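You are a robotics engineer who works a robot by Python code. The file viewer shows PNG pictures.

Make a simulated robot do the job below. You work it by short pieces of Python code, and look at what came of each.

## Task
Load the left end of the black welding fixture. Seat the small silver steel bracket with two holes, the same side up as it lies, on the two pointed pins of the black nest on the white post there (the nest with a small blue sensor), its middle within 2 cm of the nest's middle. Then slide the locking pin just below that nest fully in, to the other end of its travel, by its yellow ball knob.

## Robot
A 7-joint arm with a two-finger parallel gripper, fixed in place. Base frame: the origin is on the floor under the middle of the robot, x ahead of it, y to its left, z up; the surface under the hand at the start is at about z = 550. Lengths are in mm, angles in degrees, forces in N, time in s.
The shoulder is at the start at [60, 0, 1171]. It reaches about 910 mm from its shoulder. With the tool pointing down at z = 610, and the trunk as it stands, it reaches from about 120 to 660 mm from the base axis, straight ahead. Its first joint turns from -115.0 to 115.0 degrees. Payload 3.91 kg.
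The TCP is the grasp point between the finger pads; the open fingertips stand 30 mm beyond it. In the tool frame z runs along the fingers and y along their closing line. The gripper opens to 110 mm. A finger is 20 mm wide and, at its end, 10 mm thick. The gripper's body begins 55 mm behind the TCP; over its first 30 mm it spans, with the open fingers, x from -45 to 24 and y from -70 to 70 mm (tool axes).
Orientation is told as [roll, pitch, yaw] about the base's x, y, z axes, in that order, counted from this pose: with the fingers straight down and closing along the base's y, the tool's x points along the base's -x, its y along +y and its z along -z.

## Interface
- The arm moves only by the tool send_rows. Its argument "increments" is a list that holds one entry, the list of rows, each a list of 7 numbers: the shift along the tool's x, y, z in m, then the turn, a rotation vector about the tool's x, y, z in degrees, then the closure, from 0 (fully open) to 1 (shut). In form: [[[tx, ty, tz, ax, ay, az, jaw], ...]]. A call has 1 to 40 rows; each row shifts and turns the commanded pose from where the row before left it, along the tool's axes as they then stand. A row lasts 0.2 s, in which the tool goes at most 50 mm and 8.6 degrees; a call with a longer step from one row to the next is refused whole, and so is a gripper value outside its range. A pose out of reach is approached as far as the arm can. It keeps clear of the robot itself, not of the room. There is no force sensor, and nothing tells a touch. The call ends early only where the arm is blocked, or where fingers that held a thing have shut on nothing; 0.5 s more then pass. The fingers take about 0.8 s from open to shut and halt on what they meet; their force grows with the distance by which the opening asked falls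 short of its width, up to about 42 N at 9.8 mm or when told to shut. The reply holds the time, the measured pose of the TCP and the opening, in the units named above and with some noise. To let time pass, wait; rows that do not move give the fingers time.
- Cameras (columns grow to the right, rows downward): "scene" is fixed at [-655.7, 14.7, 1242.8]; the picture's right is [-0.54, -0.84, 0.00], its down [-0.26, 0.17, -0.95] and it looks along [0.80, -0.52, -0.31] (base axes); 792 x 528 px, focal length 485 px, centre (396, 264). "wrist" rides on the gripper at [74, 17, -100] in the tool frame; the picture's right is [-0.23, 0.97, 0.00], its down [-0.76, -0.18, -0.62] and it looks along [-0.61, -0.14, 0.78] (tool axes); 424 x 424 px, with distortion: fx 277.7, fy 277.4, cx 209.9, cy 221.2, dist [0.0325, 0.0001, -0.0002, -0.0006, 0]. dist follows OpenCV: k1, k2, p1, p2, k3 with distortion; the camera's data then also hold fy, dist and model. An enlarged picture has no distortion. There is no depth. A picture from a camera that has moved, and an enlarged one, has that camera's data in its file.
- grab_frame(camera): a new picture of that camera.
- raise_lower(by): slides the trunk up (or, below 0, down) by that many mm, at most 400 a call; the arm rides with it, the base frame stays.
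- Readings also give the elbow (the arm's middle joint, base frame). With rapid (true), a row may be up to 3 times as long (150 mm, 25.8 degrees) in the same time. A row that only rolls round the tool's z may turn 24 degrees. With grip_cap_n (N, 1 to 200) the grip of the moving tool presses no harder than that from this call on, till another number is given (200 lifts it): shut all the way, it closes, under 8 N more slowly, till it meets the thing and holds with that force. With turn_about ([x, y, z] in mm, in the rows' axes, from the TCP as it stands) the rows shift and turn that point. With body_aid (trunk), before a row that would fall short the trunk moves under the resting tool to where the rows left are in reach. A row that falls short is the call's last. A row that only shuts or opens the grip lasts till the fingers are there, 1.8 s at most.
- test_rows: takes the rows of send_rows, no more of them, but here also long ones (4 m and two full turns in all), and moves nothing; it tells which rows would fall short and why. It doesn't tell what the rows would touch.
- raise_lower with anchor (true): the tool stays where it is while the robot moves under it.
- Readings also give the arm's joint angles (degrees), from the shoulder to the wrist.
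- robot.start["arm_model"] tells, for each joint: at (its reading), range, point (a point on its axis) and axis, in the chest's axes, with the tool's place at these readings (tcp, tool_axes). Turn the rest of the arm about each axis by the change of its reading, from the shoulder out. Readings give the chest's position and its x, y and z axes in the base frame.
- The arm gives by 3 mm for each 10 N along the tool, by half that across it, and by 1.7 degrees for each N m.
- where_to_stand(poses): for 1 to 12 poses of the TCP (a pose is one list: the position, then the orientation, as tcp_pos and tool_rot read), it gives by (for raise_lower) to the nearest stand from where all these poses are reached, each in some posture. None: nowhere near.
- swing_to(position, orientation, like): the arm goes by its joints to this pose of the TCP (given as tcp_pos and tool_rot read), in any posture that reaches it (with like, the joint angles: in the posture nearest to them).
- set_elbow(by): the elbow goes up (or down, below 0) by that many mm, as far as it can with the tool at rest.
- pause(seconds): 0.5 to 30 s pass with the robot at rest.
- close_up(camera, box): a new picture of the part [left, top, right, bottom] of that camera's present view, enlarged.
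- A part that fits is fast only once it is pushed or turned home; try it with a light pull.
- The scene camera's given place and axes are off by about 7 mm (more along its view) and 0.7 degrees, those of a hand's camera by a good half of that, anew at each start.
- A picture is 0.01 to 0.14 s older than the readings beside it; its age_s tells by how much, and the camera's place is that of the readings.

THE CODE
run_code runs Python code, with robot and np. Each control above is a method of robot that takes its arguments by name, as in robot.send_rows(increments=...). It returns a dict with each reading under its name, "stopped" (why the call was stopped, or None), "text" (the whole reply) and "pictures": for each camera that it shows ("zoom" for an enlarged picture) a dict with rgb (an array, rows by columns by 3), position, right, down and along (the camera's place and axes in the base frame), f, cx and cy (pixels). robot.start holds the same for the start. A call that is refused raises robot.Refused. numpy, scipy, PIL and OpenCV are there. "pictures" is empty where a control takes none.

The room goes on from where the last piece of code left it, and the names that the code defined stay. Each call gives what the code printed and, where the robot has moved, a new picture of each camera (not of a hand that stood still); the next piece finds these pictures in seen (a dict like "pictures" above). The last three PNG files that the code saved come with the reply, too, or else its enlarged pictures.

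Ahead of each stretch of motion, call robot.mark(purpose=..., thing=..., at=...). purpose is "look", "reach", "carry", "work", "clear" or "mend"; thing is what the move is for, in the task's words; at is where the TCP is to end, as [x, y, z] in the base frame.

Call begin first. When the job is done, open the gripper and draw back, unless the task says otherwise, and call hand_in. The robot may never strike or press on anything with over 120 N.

Request:
begin()

```text
The code runs in /workdir/runs/start0.
time_s: 0.0
tcp_pos: [-70.8, -392.9, 1308.7]
tool_rot: [-0.1, 0.0, 0.1]
finger_gap: 109.9
joint angles: [91.4, 10.2, -20.2, 93.6, 3.6, 76.9, -112.2]
elbow: [43.3, -102.2, 1547.0]
trunk travel left (down, up): [-756.0, 234.0]
chest position: [-0.2, -0.3, 1171.4]
chest axes: [[1.0, 0.0, -0.0001], [0.0, 1.0, 0.0], [0.0001, 0.0, 1.0]]
at 0 s; pictures: scene, wrist
```

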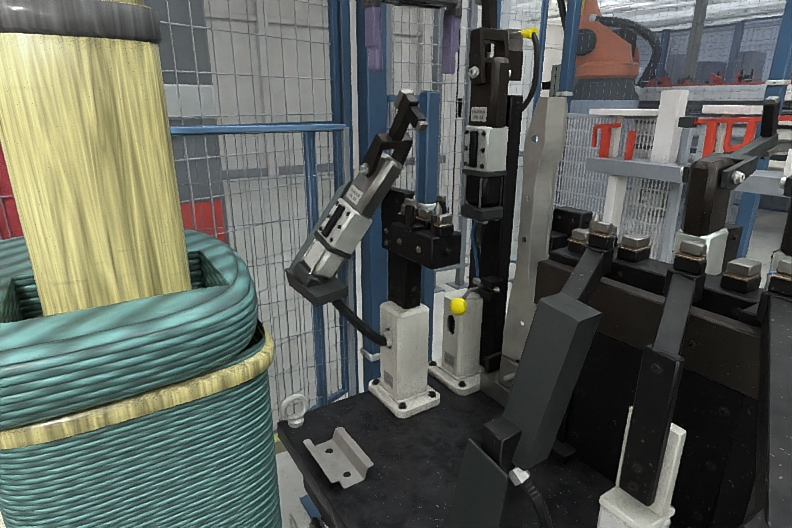

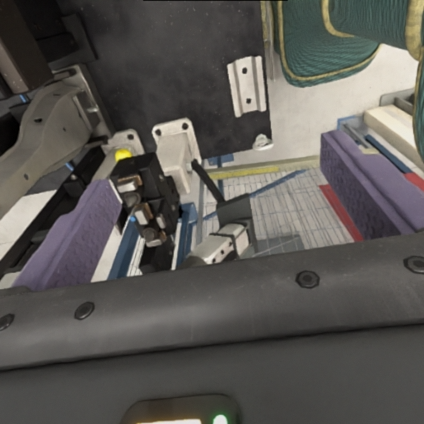

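```python
print({k:v for k,v in robot.start.items() if k!='pictures'})
for k,p in robot.start['pictures'].items(): print(k,{a:b for a,b in p.items() if a!='rgb'})
from PIL import Image
def save(p,n): Image.fromarray(p['rgb']).save(n)
z1=robot.close_up(camera='scene',box=[360,160,492,292])['pictures']['zoom']; save(z1,'z1.png')
z2=robot.close_up(camera='scene',box=[280,400,400,510])['pictures']['zoom']; save(z2,'z2.png')
z3=robot.close_up(camera='scene',box=[280,70,560,430])['pictures']['zoom']; save(z3,'z3.png')
print({a:b for a,b in z1.items() if a!='rgb'},z1['rgb'].shape)
```

```text
{'stopped': None, 'text': 'time_s: 0.0\ntcp_pos: [-70.8, -392.9, 1308.7]\ntool_rot: [-0.1, 0.0, 0.1]\nfinger_gap: 109.9\njoint angles: [91.4, 10.2, -20.2, 93.6, 3.6, 76.9, -112.2]\nelbow: [43.3, -102.2, 1547.0]\ntrunk travel left (down, up): [-756.0, 234.0]\nchest position: [-0.2, -0.3, 1171.4]\nchest axes: [[1.0, 0.0, -0.0001], [0.0, 1.0, 0.0], [0.0001, 0.0, 1.0]]', 'time_s': 0.0, 'tcp_pos': [-70.8, -392.9, 1308.7], 'tool_rot': [-0.1, 0.0, 0.1], 'finger_gap': 109.9, 'joint angles': [91.4, 10.2, -20.2, 93.6, 3.6, 76.9, -112.2], 'elbow': [43.3, -102.2, 1547.0], 'trunk travel left (down, up)': [-756.0, 234.0], 'chest position': [-0.2, -0.3, 1171.4], 'chest axes': [[1.0, 0.0, -0.0001], [0.0, 1.0, 0.0], [0.0001, 0.0, 1.0]], 'arm_model': {'at': [91.43, 10.17, -20.23, 93.55, 3.6, 76.92, -112.18], 'range': [[-112.0, 112.0], [-18.0, 155.0], [-147.0, 147.0], [2.0, 147.0], [-164.0, 164.0], [-115.0, 115.0], [-172.0, 172.0]], 'point': [[59.9, 0.0, -99.8], [59.9, 0.0, 0.2], [59.4, -20.5, 114.9], [44.4, -102.8, 376.4], [6.7, -201.5, 390.3], [-71.2, -392.5, 342.4], [-71.2, -392.5, 272.4]], 'axis': [[0.0001, 0.0, -1.0], [0.9997, -0.0249, 0.0001], [-0.0045, -0.1764, 0.9843], [0.9296, -0.3636, -0.061], [-0.3676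, -0.902, -0.2263], [0.926, -0.3775, 0.0001], [0.0001, -0.0001, -1.0]], 'slides': [False, False, False, False, False, False, False], 'tcp': [-71.1, -392.6, 137.4], 'tool_axes': [[-1.0, -0.0001, -0.0001], [-0.0001, 1.0, -0.0001], [0.0001, -0.0001, -1.0]]}}
scene {'position': array([-655.7,   14.7, 1242.8]), 'right': array([-0.5444, -0.8388,  0.    ]), 'down': array([-0.2621,  0.1701, -0.9499]), 'along': array([ 0.7968, -0.5171, -0.3125]), 'f': 485.1, 'cx': 396.0, 'cy': 264.0, 'age_s': 0.033}
wrist {'position': array([-144.3, -376.8, 1407.9]), 'right': array([0.2261, 0.9741, 0.0017]), 'down': array([ 0.7624, -0.178 ,  0.6221]), 'along': array([ 0.6063, -0.1393, -0.783 ]), 'f': 277.7, 'cx': 209.9, 'cy': 221.2, 'fy': 277.4, 'dist': array([ 0.0325,  0.0001, -0.0002, -0.0006,  0.    ]), 'model': 'radial', 'age_s': 0.022}
{'position': array([-655.7,   14.7, 1242.8]), 'right': array([-0.5444, -0.8388,  0.    ]), 'down': array([-0.2621,  0.1701, -0.9499]), 'along': array([ 0.7968, -0.5171, -0.3125]), 'f': 1940.6, 'cx': 276.0, 'cy': 416.0, 'age_s': 0.033} (528, 792, 3)
at 0 s; pictures: z1.png, z2.png, z3.png
```

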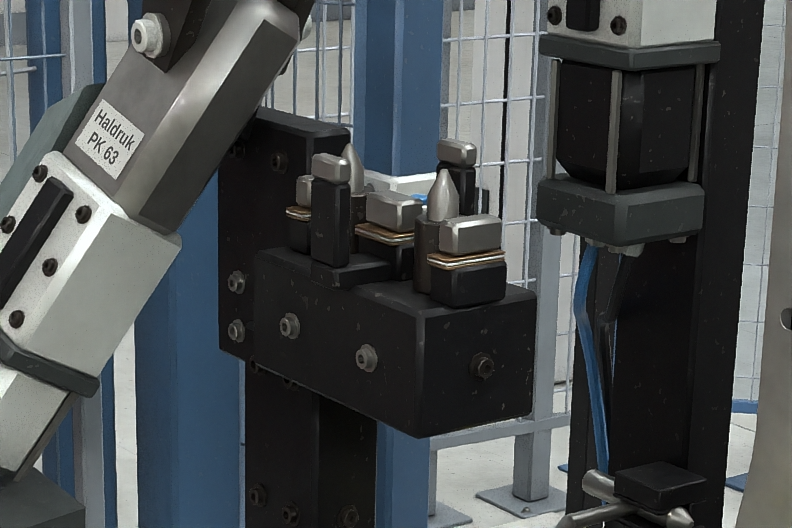

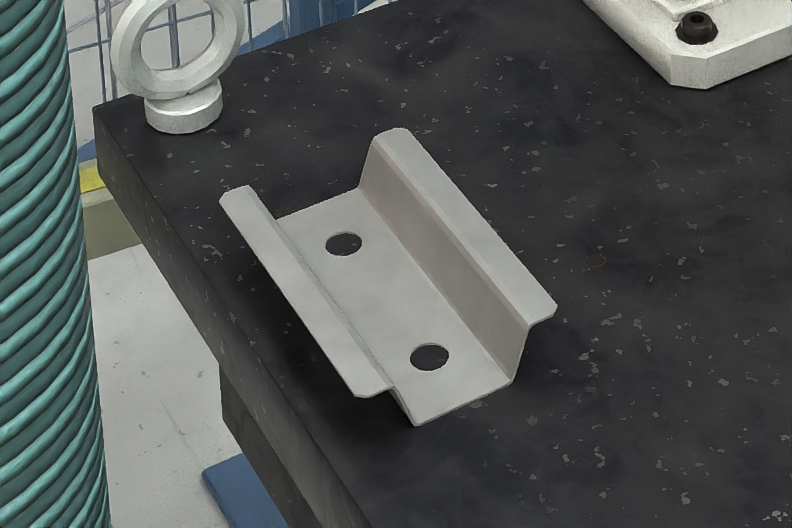

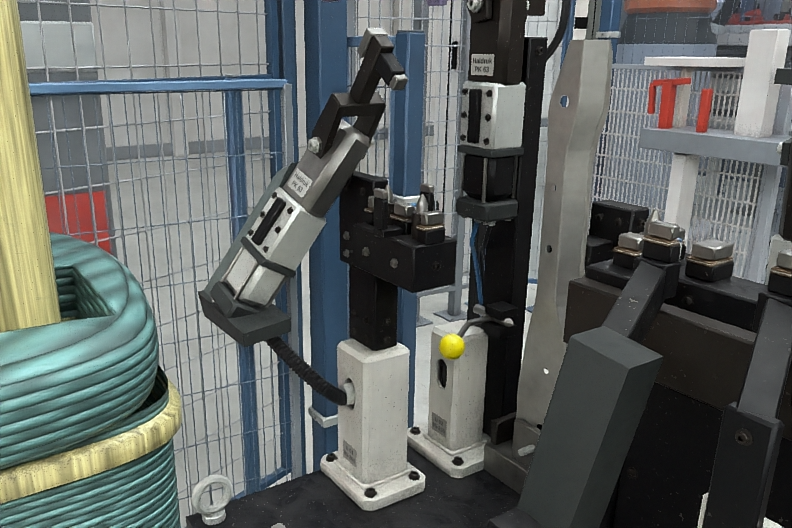

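```python
z4=robot.close_up(camera='scene',box=[420,260,520,340])['pictures']['zoom']; save(z4,'z4.png')
w1=robot.close_up(camera='wrist',box=[90,130,210,270])['pictures']['zoom']; save(w1,'w1.png')
w2=robot.close_up(camera='wrist',box=[200,40,300,140])['pictures']['zoom']; save(w2,'w2.png')
for z in (z2,z3,z4,w1,w2): print({a:b for a,b in z.items() if a!='rgb'},z['rgb'].shape)
```

```text
{'position': array([-655.7,   14.7, 1242.8]), 'right': array([-0.5444, -0.8388,  0.    ]), 'down': array([-0.2621,  0.1701, -0.9499]), 'along': array([ 0.7968, -0.5171, -0.3125]), 'f': 2328.7, 'cx': 664.8, 'cy': -652.8, 'age_s': 0.033} (528, 792, 3)
{'position': array([-655.7,   14.7, 1242.8]), 'right': array([-0.5444, -0.8388,  0.    ]), 'down': array([-0.2621,  0.1701, -0.9499]), 'along': array([ 0.7968, -0.5171, -0.3125]), 'f': 711.5, 'cx': 360.8, 'cy': 284.5, 'age_s': 0.033} (528, 792, 3)
{'position': array([-655.7,   14.7, 1242.8]), 'right': array([-0.5444, -0.8388,  0.    ]), 'down': array([-0.2621,  0.1701, -0.9499]), 'along': array([ 0.7968, -0.5171, -0.3125]), 'f': 3201.9, 'cx': -92.4, 'cy': 26.4, 'age_s': 0.033} (528, 792, 3)
{'position': array([-144.3, -376.8, 1407.9]), 'right': array([0.2261, 0.9741, 0.0017]), 'down': array([ 0.7624, -0.178 ,  0.6221]), 'along': array([ 0.6063, -0.1393, -0.783 ]), 'f': 842.3, 'cx': 392.3, 'cy': 275.8, 'age_s': 0.022} (424, 424, 3)
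{'position': array([-144.3, -376.8, 1407.9]), 'right': array([0.2261, 0.9741, 0.0017]), 'down': array([ 0.7624, -0.178 ,  0.6221]), 'along': array([ 0.6063, -0.1393, -0.783 ]), 'f': 1184.1, 'cx': 41.9, 'cy': 765.7, 'age_s': 0.022} (424, 424, 3)
at 0 s; pictures: z4.png, w1.png, w2.png
```

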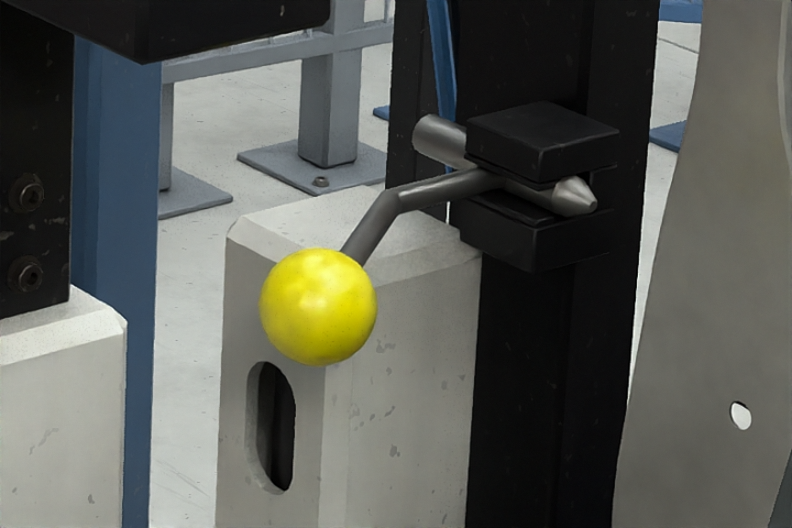

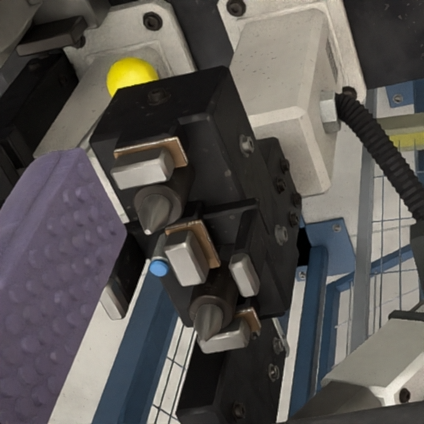

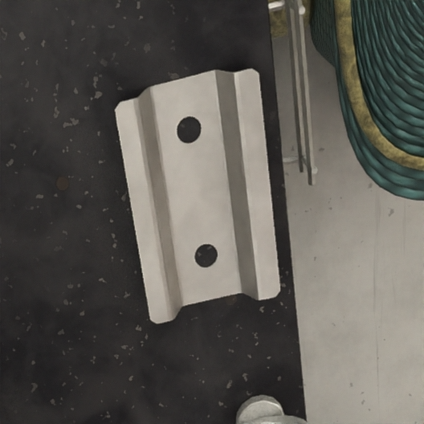

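```python
import cv2
from scipy.spatial.transform import Rotation as Rot
np.set_printoptions(precision=2,suppress=True)
def ray(p,u,v):
    if 'dist' in p:
        K=np.array([[p['f'],0,p['cx']],[0,p['fy'],p['cy']],[0,0,1]])
        x,y=cv2.undistortPoints(np.array([[[u,v]]],float),K,np.array(p['dist']))[0,0]
    else: x=(u-p['cx'])/p['f']; y=(v-p['cy'])/p['f']
    d=x*np.array(p['right'])+y*np.array(p['down'])+np.array(p['along'])
    return np.array(p['position'],float),d/np.linalg.norm(d)
def proj(p,X):
    d=np.array(X,float)-p['position']
    x=d@p['right']/(d@p['along']); y=d@p['down']/(d@p['along'])
    if 'dist' in p:
        k1,k2,p1,p2,k3=p['dist']; r2=x*x+y*y; s=1+k1*r2+k2*r2*r2
        x,y=x*s+2*p1*x*y+p2*(r2+2*x*x), y*s+p1*(r2+2*y*y)+2*p2*x*y
    return np.array([p['cx']+p['f']*x,p['cy']+p.get('fy',p['f'])*y]).T
def tri(*rs):
    A=np.zeros((3,3));b=np.zeros(3)
    for o,d in rs:
        M=np.eye(3)-np.outer(d,d);A+=M;b+=M@o
    X=np.linalg.solve(A,b)
    return X,[round(float(np.linalg.norm(np.cross(X-o,d))),1) for o,d in rs]
def onz(p,u,v,z):
    o,d=ray(p,u,v); return o+d*(z-o[2])/d[2]
S0=robot.start['pictures']['scene'];W0=robot.start['pictures']['wrist']
print('hole near',tri(ray(z2,429,357),ray(w2,189,130)))
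print('hole far',tri(ray(z2,344,244),ray(w2,206,256)))
print('flange corner',tri(ray(z2,557,311),ray(w2,117,104)))
print('flange corner',tri(ray(z2,404,128),ray(w2,152,322)))
print('flange corner',tri(ray(z2,221,198),ray(w2,278,295)))
print('flange corner',tri(ray(z2,359,397),ray(w2,257,70)))
print('web corner',tri(ray(z2,416,425),ray(w2,216,70)))
print('web corner',tri(ray(z2,511,382),ray(w2,151,87)))
print('web corner',tri(ray(z2,360,188),ray(w2,182,306)))
print('pin near',tri(ray(z1,444,169),ray(w1,148,232)))
print('pin far',tri(ray(z1,349,143),ray(w1,202,340)))
print('ball',tri(ray(z4,318,307),ray(w1,133,82)))
print('sensor',tri(ray(z1,420,197),ray(w1,159,268)))
```

```text
hole near (array([  24.88, -317.62,  573.72]), [1.8, 1.8])
hole far (array([ 102.41, -317.82,  574.36]), [1.9, 1.9])
flange corner (array([  -3.77, -359.77,  596.99]), [1.6, 1.6])
flange corner (array([ 129.28, -360.8 ,  598.11]), [2.1, 2.1])
flange corner (array([ 131.47, -276.01,  596.24]), [2.1, 2.1])
flange corner (array([  -2.31, -274.81,  596.32]), [1.7, 1.7])
web corner (array([  -4.18, -296.68,  573.71]), [1.6, 1.6])
web corner (array([  -4.53, -337.52,  574.2 ]), [1.1, 1.1])
web corner (array([ 130.76, -338.79,  575.14]), [1.7, 1.7])
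pin near (array([  65.84, -549.24, 1066.19]), [0.5, 0.5])
pin far (array([ 140.67, -548.11, 1067.28]), [1.7, 1.7])
ball (array([  82.35, -625.47,  827.75]), [0.8, 0.8])
sensor (array([ 103.16, -563.94, 1044.49]), [0.6, 0.6])
at 0 s; pictures: none, as the robot has not moved
```

```python
z5=robot.close_up(camera='scene',box=[340,0,560,180])['pictures']['zoom']; save(z5,'z5.png')
w3=robot.close_up(camera='wrist',box=[0,0,200,200])['pictures']['zoom']; Image.fromarray(w3['rgb']).resize((848,848),Image.LANCZOS).save('w3.png')
w4=robot.close_up(camera='wrist',box=[100,100,300,300])['pictures']['zoom']; Image.fromarray(w4['rgb']).resize((848,848),Image.LANCZOS).save('w4.png')
```

```text
at 0 s; pictures: z5.png, w3.png, w4.png
```

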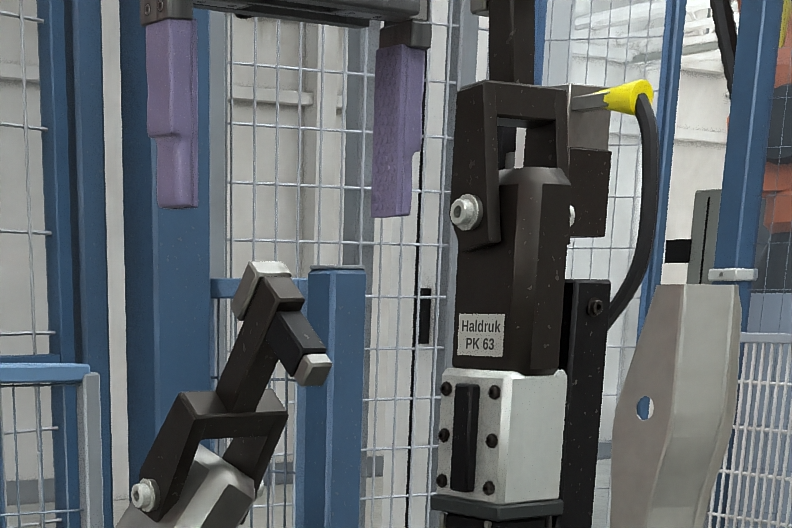

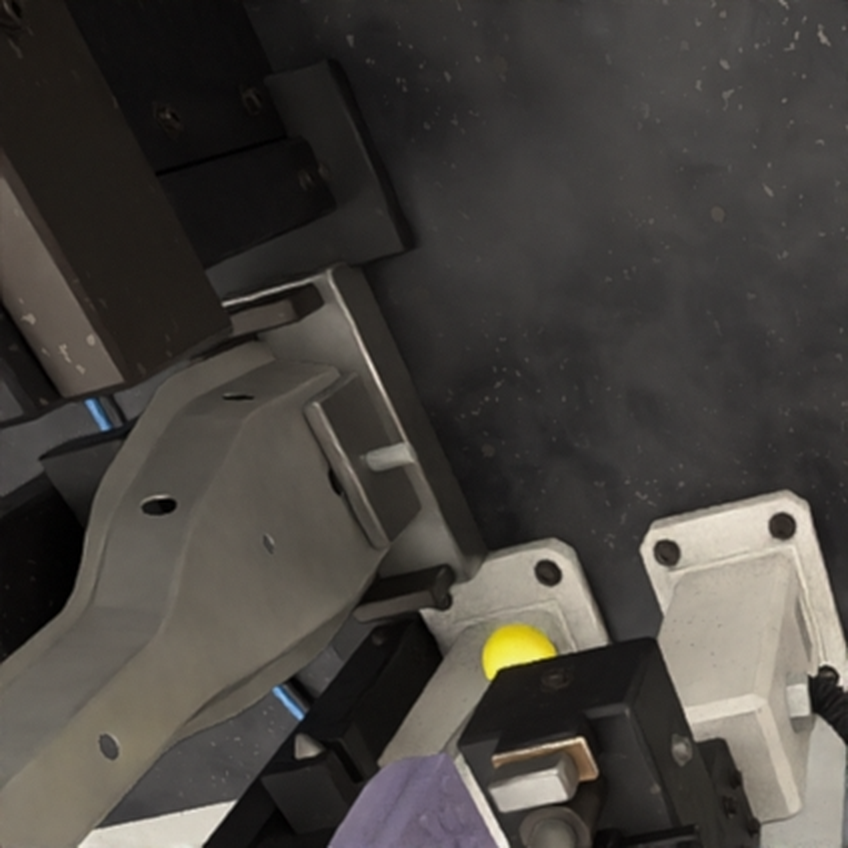

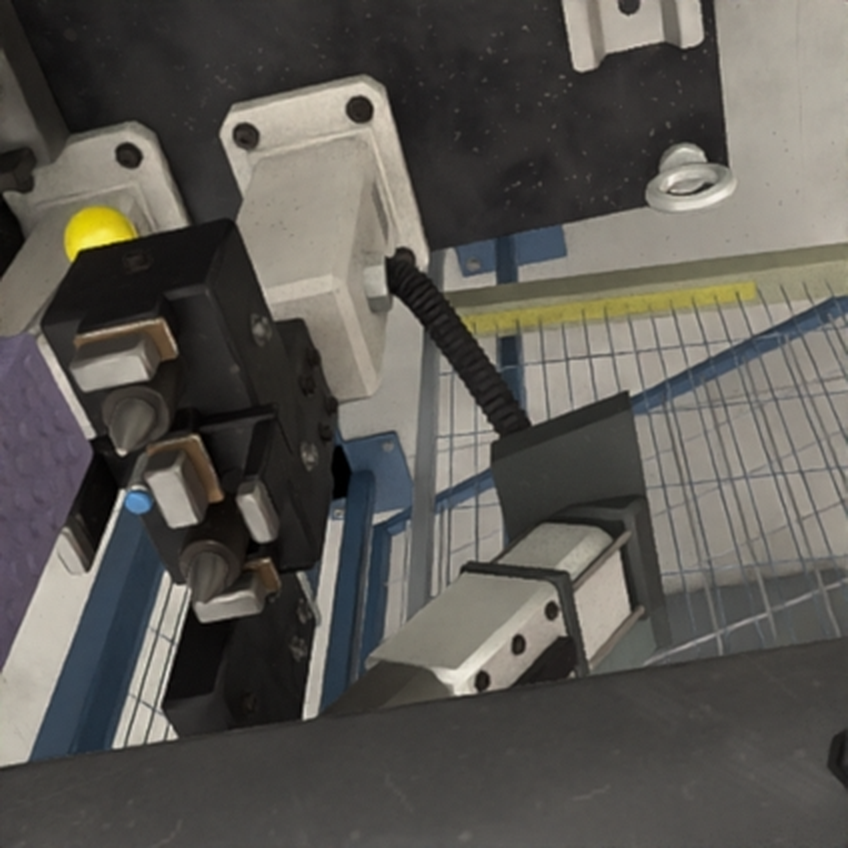

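```python
z6=robot.close_up(camera='scene',box=[420,200,792,528])['pictures']['zoom']; save(z6,'z6.png')
z7=robot.close_up(camera='scene',box=[390,185,470,245])['pictures']['zoom']; save(z7,'z7.png')
w5=robot.close_up(camera='wrist',box=[105,170,185,250])['pictures']['zoom']; Image.fromarray(w5['rgb']).resize((848,848),Image.LANCZOS).save('w5.png')
```

```text
at 0 s; pictures: z6.png, z7.png, w5.png
```

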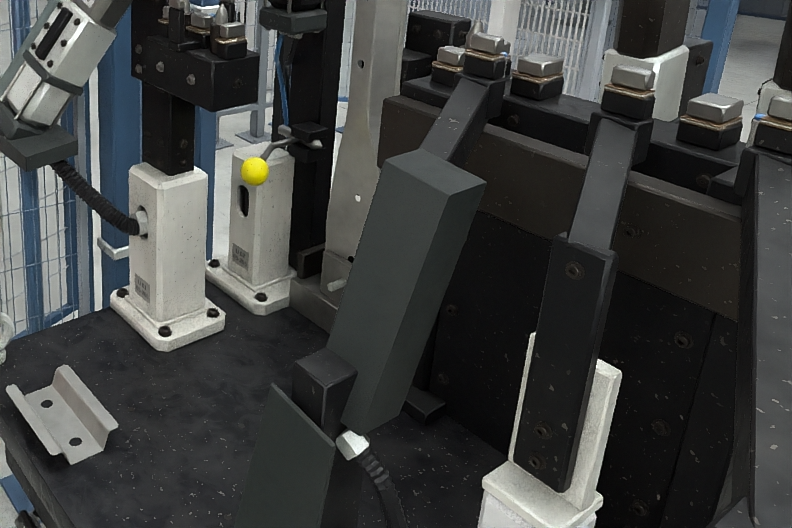

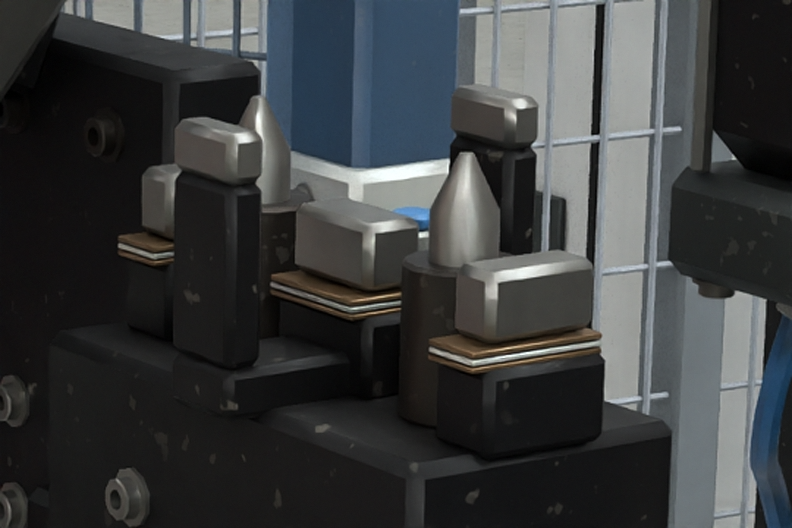

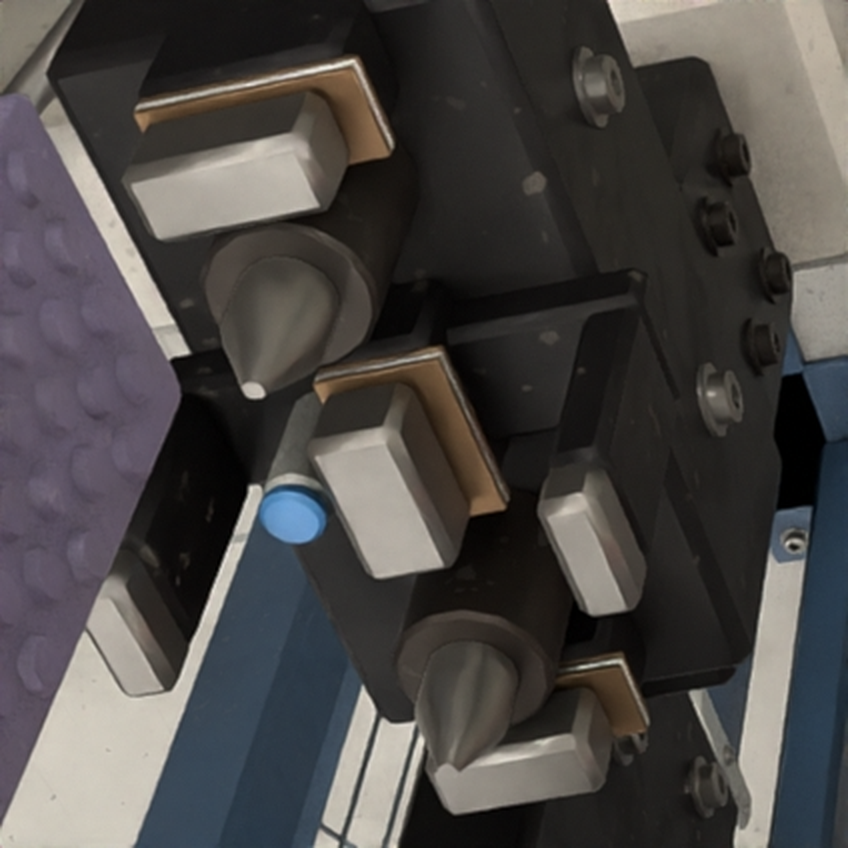

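```python
def r2(p,u,v): return ray(p,(u+.5)/2-.5,(v+.5)/2-.5)
print('pin near',tri(ray(z7,466,154),r2(w5,254,390)))
print('pin far',tri(ray(z7,257,97),r2(w5,452,772)))
print('near pin base',tri(ray(z7,464,258),r2(w5,288,297)))
print('sensor',tri(ray(z7,411,213),r2(w5,293,517)))
print('rest +y top',tri(ray(z7,218,125),r2(w5,590,556)))
print('rest -y top',tri(ray(z7,494,92),r2(w5,125,640)))
print('mid pad top',tri(ray(z7,355,211),r2(w5,385,510)))
print('near pad top',tri(ray(z7,525,261),r2(w5,228,196)))
print('nest block near +y corner',tri(ray(z1,420,312),r2(w4,170,288)))
print('nest block near -y corner',tri(ray(z1,537,293),r2(w4,42,320)))
print('nest block near +y bottom',tri(ray(z1,418,438),r2(w4,232,220)))
print('lock pin tip',tri(ray(z4,594,206),r2(w3,302,737)))
print('post1 bolt',tri(ray(z3,370,492),r2(w4,359,109)))
print('post1 bolt',tri(ray(z3,414,475),r2(w4,245,135)))
print('post2 bolt',tri(ray(z3,458,461),r2(w4,127,155)))
print('clamp corner',tri(ray(z3,238,327),r2(w4,628,392)))
print('clamp bolt',tri(ray(z3,287,208),r2(w4,483,681)))
def onx(p,u,v,x):
    o,d=ray(p,u,v); return o+d*(x-o[0])/d[0]
def ony(p,u,v,y):
    o,d=ray(p,u,v); return o+d*(y-o[1])/d[1]
for x in (103,140,180): print(x,'clamp tip',onx(z5,314,370,x),'top',onx(z5,270,265,x), 'vclamp',onx(z5,440,500,x))
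```

```text
pin near (array([  66.27, -549.64, 1065.61]), [0.6, 0.6])
pin far (array([ 142.06, -548.15, 1066.57]), [1.0, 1.0])
near pin base (array([  65.6 , -549.4 , 1042.87]), [0.6, 0.6])
sensor (array([ 103.56, -563.91, 1044.51]), [0.9, 0.9])
rest +y top (array([ 103.28, -510.88, 1069.92]), [1.3, 1.3])
rest -y top (array([ 101.88, -584.78, 1070.3 ]), [0.4, 0.4])
mid pad top (array([ 104.06, -548.44, 1046.61]), [0.9, 0.9])
near pad top (array([  45.49, -549.77, 1045.87]), [0.3, 0.3])
nest block near +y corner (array([  40.52, -526.47, 1005.21]), [7.5, 7.5])
nest block near -y corner (array([  37.16, -584.97, 1006.64]), [0.0, 0.0])
nest block near +y bottom (array([  40.26, -518.43,  944.22]), [0.8, 0.8])
lock pin tip (array([  95.73, -760.21,  829.85]), [1.0, 1.0])
post1 bolt (array([ 121.29, -509.65,  599.15]), [2.8, 2.8])
post1 bolt (array([ 119.82, -592.07,  600.89]), [2.1, 2.1])
post2 bolt (array([ 114.68, -678.35,  599.76]), [1.7, 1.7])
clamp corner (array([ 220.52, -359.39,  867.13]), [11.3, 11.3])
clamp bolt (array([ 258.68, -456.21, 1022.13]), [5.5, 5.5])
103 clamp tip [ 103.   -535.34 1204.45] top [ 103.   -501.12 1266.57] vclamp [ 103.   -644.75 1115.34]
140 clamp tip [ 140.   -562.16 1202.57] top [ 140.   -526.28 1267.73] vclamp [ 140.   -676.91 1109.13]
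180 clamp tip [ 180.   -591.16 1200.55] top [ 180.   -553.47 1268.99] vclamp [ 180.   -711.68 1102.41]
at 0 s; pictures: none, as the robot has not moved
```

```python
z8=robot.close_up(camera='scene',box=[270,150,450,310])['pictures']['zoom']; save(z8,'z8.png')
w6=robot.close_up(camera='wrist',box=[170,185,270,285])['pictures']['zoom']; Image.fromarray(w6['rgb']).resize((848,848),Image.LANCZOS).save('w6.png')
```

```text
at 0 s; pictures: z8.png, w6.png
```

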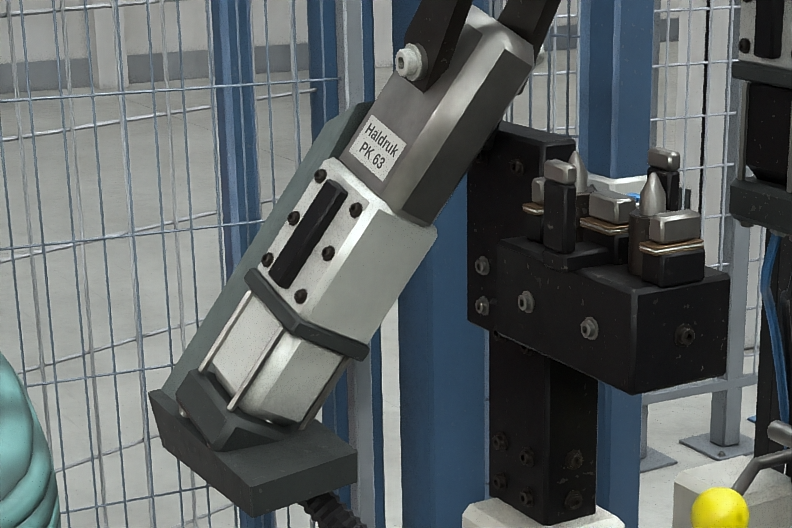

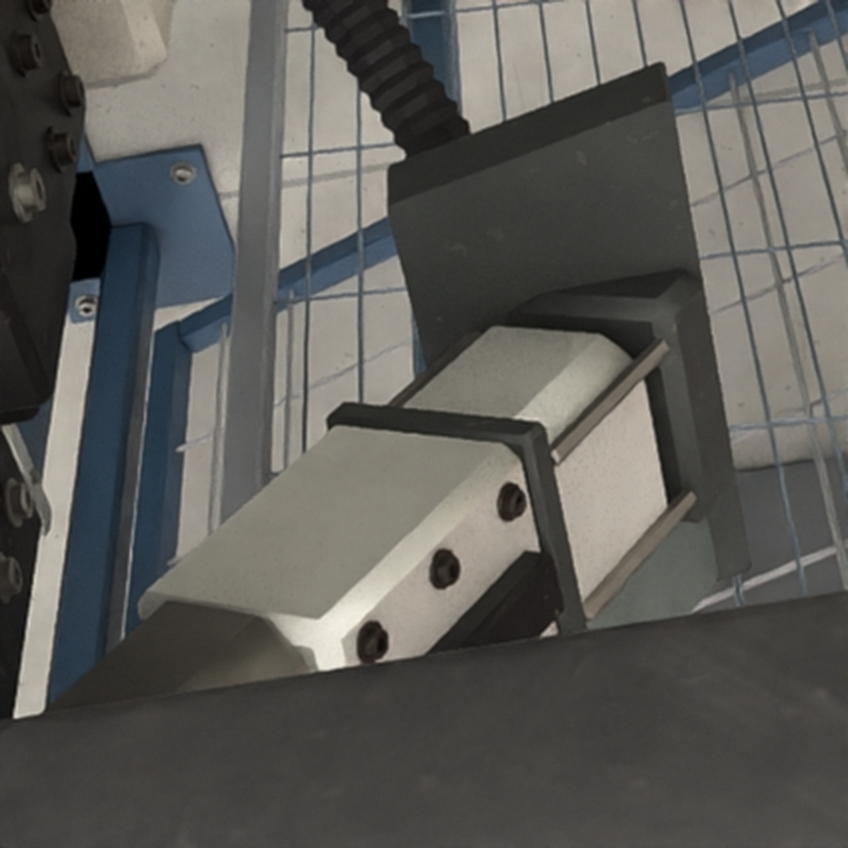

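```python
for a,b in [((356,210),(372,641)),((328,253),(444,569)),((301,296),(511,501)),((250,489),(667,102)),((356,454),(390,205)),((250,516),(662,65))]:
    print(tri(ray(z8,*a),r2(w6,*b)))
for x in (170,200,230,260): print(x,'clamp tip',onx(z5,314,370,x),'top',onx(z5,270,265,x),'pivot',onx(z5,143,495,x))
print(robot.where_to_stand(poses=[[64,-318,606,0,0,0]]))
print(robot.where_to_stand(poses=[[104,-549,1080,0,0,0]]))
print(robot.where_to_stand(poses=[[64,-318,606,0,0,0],[104,-549,1080,0,0,0],[104,-549,1130,0,0,0]]))
```

```text
(array([ 260.16, -459.26, 1018.42]), [2.8, 2.8])
(array([ 268.54, -442.21,  990.06]), [3.0, 3.0])
(array([ 276.21, -425.02,  961.6 ]), [2.9, 2.9])
(array([ 239.01, -366.17,  850.  ]), [3.4, 3.4])
(array([ 254.44, -450.46,  851.97]), [2.7, 2.7])
(array([ 238.86, -365.31,  831.33]), [3.6, 3.6])
170 clamp tip [ 170.   -583.91 1201.06] top [ 170.   -546.67 1268.67] pivot [ 170.   -447.18 1125.17]
200 clamp tip [ 200.   -605.66 1199.54] top [ 200.   -567.07 1269.61] pivot [ 200.   -463.96 1120.89]
230 clamp tip [ 230.   -627.41 1198.03] top [ 230.   -587.47 1270.55] pivot [ 230.   -480.74 1116.62]
260 clamp tip [ 260.   -649.16 1196.51] top [ 260.   -607.86 1271.49] pivot [ 260.   -497.52 1112.34]
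{'stopped': None, 'text': 'by: 0.0', 'by': 0.0, 'pictures': {}}
{'stopped': None, 'text': 'by: 0.0', 'by': 0.0, 'pictures': {}}
{'stopped': None, 'text': 'by: 100.0', 'by': 100.0, 'pictures': {}}
at 0 s; pictures: scene, wrist
```

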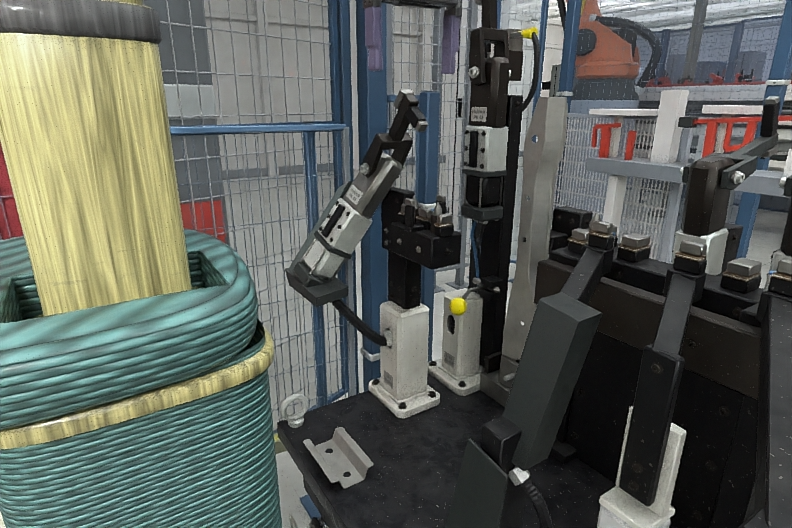

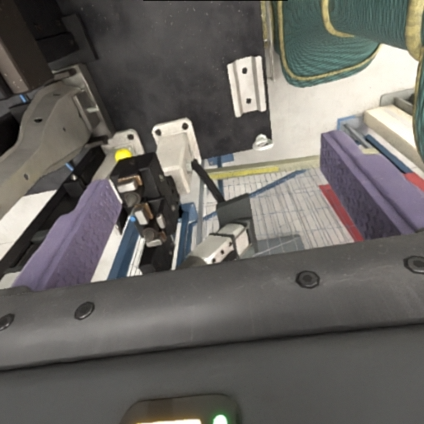

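```python
A=tri(ray(z8,356,210),r2(w6,372,641))[0];B=tri(ray(z8,301,296),r2(w6,511,501))[0]
a=(A-B)/np.linalg.norm(A-B)
def onpl(p,u,v,P,n):
    o,d=ray(p,u,v); return o+d*((P-o)@n)/(d@n)
C=onpl(z8,320,176,A,a); b=(C-A)/np.linalg.norm(C-A); n=np.cross(a,b); print(a,b,n,np.linalg.norm(C-A))
E1=tri(ray(z8,298,333),r2(w6,541,424));E2=tri(ray(z8,363,360),r2(w6,341,403));print(E1,E2,(E1[0]-E2[0])/np.linalg.norm(E1[0]-E2[0]))
E3=tri(ray(z8,436,228),r2(w6,139,606));print(E3,(E3[0]-A)@n)
for off in (20,30,40):
    P=A-n*off
    print(off,'tip',onpl(z5,314,370,P,n),'top',onpl(z5,270,265,P,n),'pivot',onpl(z5,200,495,P,n))
# vertical clamp
print('hole gray',tri(ray(z4,740,415),r2(w3,268,543)), tri(ray(z4,740,415),r2(w3,158,504)), tri(ray(z3,549,248),r2(w3,108,745)))
print('beam corner',tri(ray(z6,385,98),r2(w3,122,385)),tri(ray(z6,378,165),r2(w3,232,330)))
am=robot.start['arm_model']
def fk(q,chest):
    R=np.eye(3);t=np.zeros(3);pts=[]
    for i in range(7):
        p=np.array(am['point'][i]);ax=np.array(am['axis'][i])
        pts.append(R@p+t+chest)
        Ri=Rot.from_rotvec(ax*np.radians(q[i]-am['at'][i])).as_matrix()
        t=t+R@(p-Ri@p);R=R@Ri
    return np.array(pts),R@np.array(am['tcp'])+t+chest,R@np.array(am['tool_axes']).T
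print(fk(robot.start['joint angles'],np.array(robot.start['chest position'])))
```

```text
[-0.24 -0.5   0.83] [0.94 0.11 0.33] [-0.25  0.86  0.45] 49.46919963390821
(array([ 269.15, -416.27,  940.03]), [0.9, 0.9]) (array([ 277.51, -470.28,  909.26]), [3.1, 3.1]) [-0.13  0.86  0.49]
(array([ 253.23, -515.77, 1000.88]), [3.1, 3.1]) -54.5572302470261
20 tip [ 189.24 -597.86 1200.09] top [ 266.37 -612.19 1271.69] pivot [ 243.26 -535.88 1111.49]
30 tip [ 200.37 -605.93 1199.52] top [ 278.51 -620.45 1272.07] pivot [ 255.1  -543.13 1109.76]
40 tip [ 211.49 -613.99 1198.96] top [ 290.65 -628.7  1272.45] pivot [ 266.93 -550.37 1108.03]
hole gray (array([   5.9 , -743.83,  788.81]), [0.2, 0.2]) (array([ -15.16, -754.27,  802.66]), [25.1, 25.1]) (array([  20.81, -743.29,  974.89]), [0.9, 0.9])
beam corner (array([ -99.52, -652.4 ,  975.57]), [0.5, 0.5]) (array([ -99.62, -650.3 ,  895.1 ]), [1.2, 1.2])
(array([[  59.7 ,   -0.3 , 1071.6 ],
       [  59.7 ,   -0.3 , 1171.6 ],
       [  59.21,  -20.86, 1286.29],
       [  44.27, -103.31, 1547.74],
       [   6.66, -202.07, 1561.5 ],
       [ -71.03, -393.08, 1513.31],
       [ -71.01, -393.01, 1443.31]]), array([ -70.87, -392.97, 1308.31]), array([[-1., -0.,  0.],
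       [-0.,  1.,  0.],
       [-0.,  0., -1.]]))
at 0 s; pictures: none, as the robot has not moved
```

```python
from scipy.spatial.transform import Slerp
R0=np.diag([-1.,1,-1])
def RM(rpy): return Rot.from_euler('xyz',rpy,degrees=True).as_matrix()@R0
def RPY(R): return Rot.from_matrix(R@R0).as_euler('xyz',degrees=True)
def rows_of(start,poses,jaw):
    p,R=start;rows=[]
    for i,(q,Q) in enumerate(poses):
        j=jaw[i] if hasattr(jaw,'__len__') else jaw
        rows.append([*map(float,R.T@(q-p)/1000),*map(float,Rot.from_matrix(R.T@Q).as_rotvec(degrees=True)),float(j)])
        p,R=q,Q
    return rows
def path(start,wps,v=42,w=7,blend=40,ease=True):
    P=[start[0]]+[np.array(x[0],float) for x in wps];Rs=[start[1]]+[x[1] if np.shape(x[1])==(3,3) else RM(x[1]) for x in wps]
    L=[max(np.linalg.norm(P[i+1]-P[i])/v,np.degrees(Rot.from_matrix(Rs[i].T@Rs[i+1]).magnitude())/w,1e-3) for i in range(len(wps))]
    s=np.r_[0,np.cumsum(L)];sl=Slerp(s,Rot.from_matrix(Rs));P=np.array(P)
    f=lambda t:np.array([np.interp(t,s,P[:,k]) for k in range(3)]).T
    n=int(np.ceil(s[-1]))+(1 if ease and s[-1]>1 else 0)
    wts=np.ones(n)
    if ease and n>2: wts[0]=wts[-1]=.5
    ts=np.minimum(np.cumsum(wts)/wts.sum()*s[-1],s[-1]);out=[]
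    for t in ts:
        h=min(blend/v,t,s[-1]-t)
        out.append((f(np.linspace(t-h,t+h,11)).mean(0),sl(t).as_matrix()))
    return out
cmd=(np.array(robot.start['tcp_pos']),RM(robot.start['tool_rot']))
def P_(p,rpy): return (np.array(p,float),RM(rpy))
def test(wps,jaw=0):
    print(robot.test_rows(increments=[rows_of(cmd,[P_(*x) for x in wps],jaw)])['text'])
log=[]
def go(wps,jaw,kw={},**k):
    global cmd,last
    ps=path(cmd,wps,**k)
    if isinstance(jaw,tuple): jaw=np.linspace(jaw[0],jaw[1],len(ps))
    last=robot.send_rows(increments=[rows_of(cmd,ps,jaw)],**kw)
    cmd=ps[-1];log.append(last)
    print(len(ps),'rows; cmd',cmd[0],RPY(cmd[1]));print(last['text'])
    return last
test([([37,-318,720],[0,0,0]),([37,-318,606],[0,0,0]),([37,-340,900],[0,0,0]),([60,-420,1125],[0,0,0]),([77,-549,1125],[0,0,0]),([77,-549,1075],[0,0,0])])
print(robot.where_to_stand(poses=[[37,-318,606,0,0,0],[77,-549,1080,0,0,0],[77,-549,1125,0,0,0]]))
print(robot.where_to_stand(poses=[[77,-549,1125,0,0,0]]))
```

```text
every row is in reach
{'stopped': None, 'text': 'by: 0.0', 'by': 0.0, 'pictures': {}}
{'stopped': None, 'text': 'by: 100.0', 'by': 100.0, 'pictures': {}}
at 0 s; pictures: scene, wrist
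```

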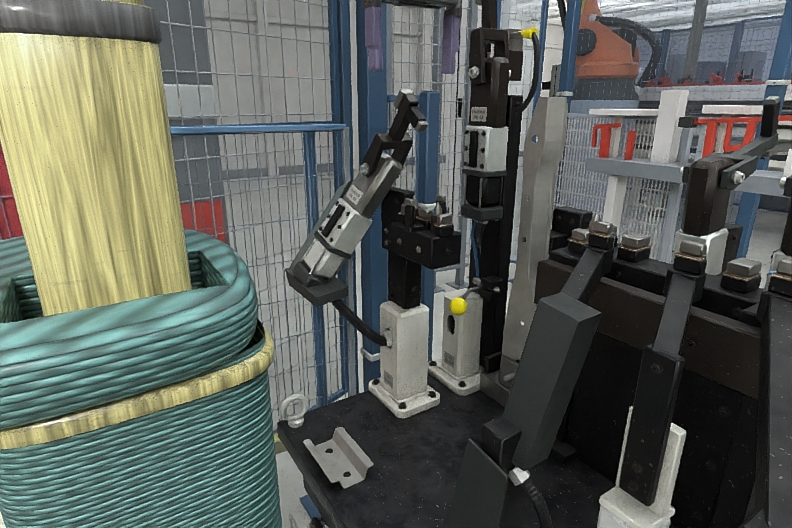

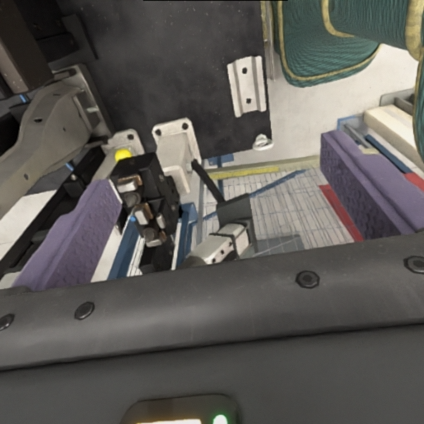

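```python
robot.mark(purpose='reach',thing='small silver steel bracket',at=[37,-318,610])
r=go([([-50,-372,1100],[0,0,0])],0)
W1=robot.grab_frame(camera='wrist')['pictures']['wrist']
w7=robot.close_up(camera='wrist',box=[0,130,150,280])['pictures']['zoom']; Image.fromarray(w7['rgb']).resize((848,848),Image.LANCZOS).save('w7.png')
c=proj(W1,[64,-318,585]);w8=robot.close_up(camera='wrist',box=[c[0]-50,c[1]-50,c[0]+50,c[1]+50])['pictures']['zoom']; Image.fromarray(w8['rgb']).resize((848,848),Image.LANCZOS).save('w8.png')
r1=r
```

```text
7 rows; cmd [ -50. -372. 1100.] [0. 0. 0.]
time_s: 1.9
tcp_pos: [-48.3, -370.7, 1098.7]
tool_rot: [-0.1, 0.0, 0.1]
finger_gap: 109.9
joint angles: [91.4, 20.1, -18.1, 122.4, 9.8, 38.9, -116.1]
elbow: [44.7, -165.2, 1524.4]
joints allow a turn about the tool's z of: [350.0, -70.0]
trunk travel left (down, up): [-756.0, 234.0]
chest position: [-0.2, -0.3, 1171.5]
chest axes: [[1.0, 0.0, -0.0001], [0.0, 1.0, 0.0], [0.0001, 0.0, 1.0]]
at 2 s; pictures: scene, wrist, w7.png, w8.png
```

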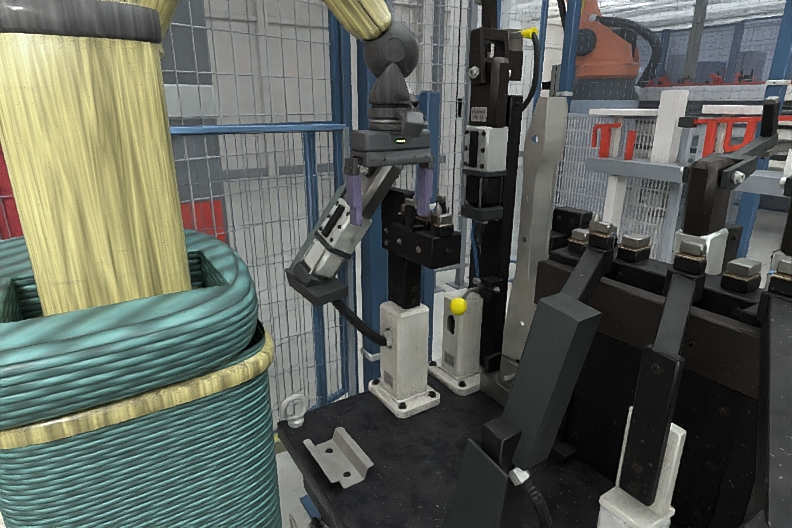

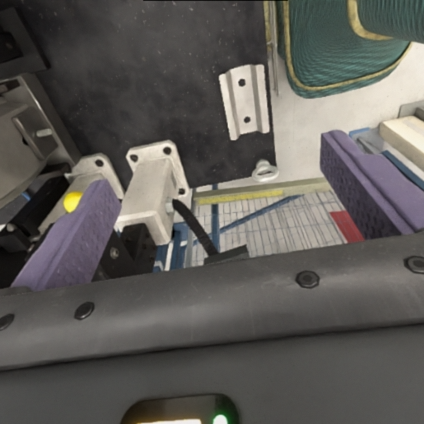

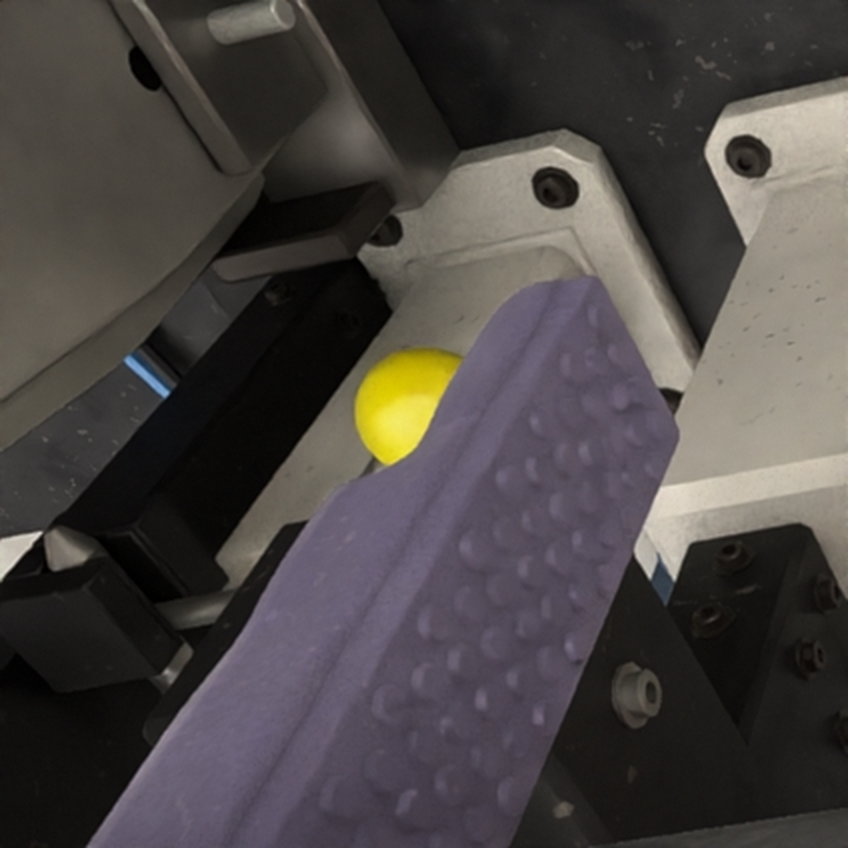

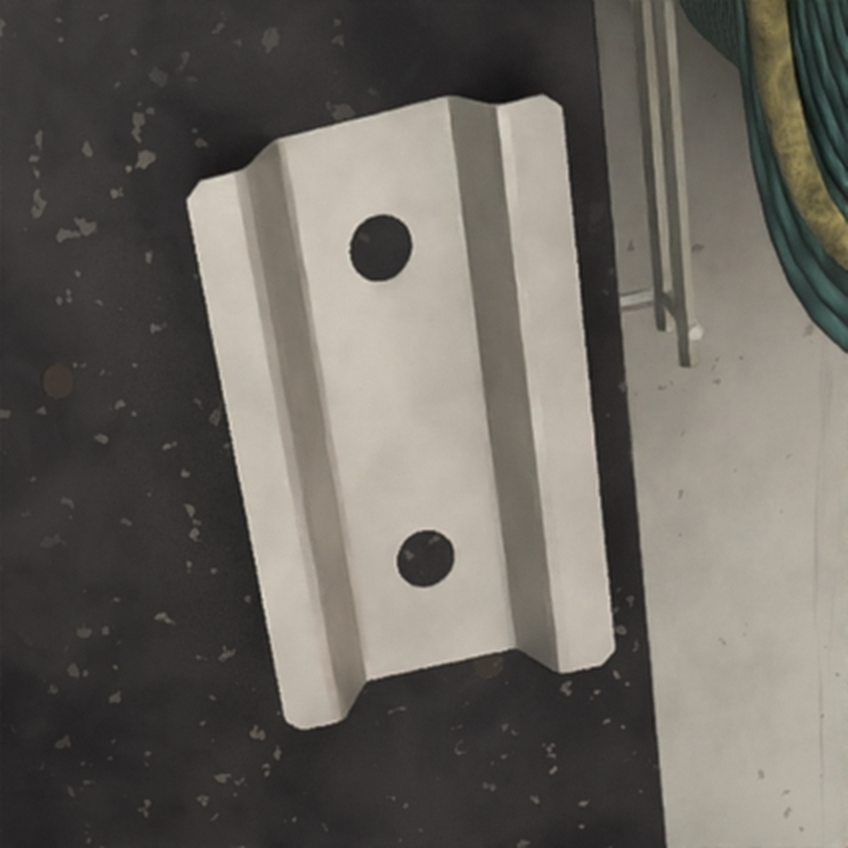

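```python
g1=robot.close_up(camera='scene',box=[330,140,462,228])['pictures']['zoom']; save(g1,'g1.png')
print(tri(ray(z2,429,357),ray(w2,189,130),r2(w8,381,247)),tri(ray(z2,344,244),ray(w2,206,256),r2(w8,426,558)))
r2_=go([([22,-322,715],[0,0,0])],0)
def wz(X,h,name,size=848):
    W=robot.grab_frame(camera='wrist')['pictures']['wrist']
    c=np.clip(proj(W,X),h,424-h);z=robot.close_up(camera='wrist',box=[c[0]-h,c[1]-h,c[0]+h,c[1]+h])['pictures']['zoom']
    Image.fromarray(z['rgb']).resize((size,size),Image.LANCZOS).save(name);return z
def sz(X,h,name):
    c=proj(S0,X);z=robot.close_up(camera='scene',box=[c[0]-1.5*h,c[1]-h,c[0]+1.5*h,c[1]+h])['pictures']['zoom'];save(z,name);return z
w9=wz([64,-318,585],100,'w9.png')
g2=sz([22,-322,715],44,'g2.png')
```

```text
(array([  25.51, -319.03,  572.45]), [2.8, 1.4, 2.4]) (array([ 102.77, -319.25,  573.2 ]), [3.2, 1.1, 2.6])
11 rows; cmd [  22. -322.  715.] [0. 0. 0.]
time_s: 4.6
tcp_pos: [20.4, -320.8, 713.4]
tool_rot: [-0.1, 0.0, 0.1]
finger_gap: 109.9
joint angles: [103.7, 76.7, 6.6, 121.9, 19.5, -19.6, -120.7]
elbow: [-26.1, -376.4, 1221.7]
joints allow a turn about the tool's z of: [320.0, -170.0]
trunk travel left (down, up): [-756.0, 234.0]
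chest position: [-0.2, -0.4, 1171.1]
chest axes: [[1.0, 0.0, -0.0001], [0.0, 1.0, 0.0], [0.0001, 0.0, 1.0]]
at 5 s; pictures: scene, wrist, g1.png, w9.png, g2.png
```

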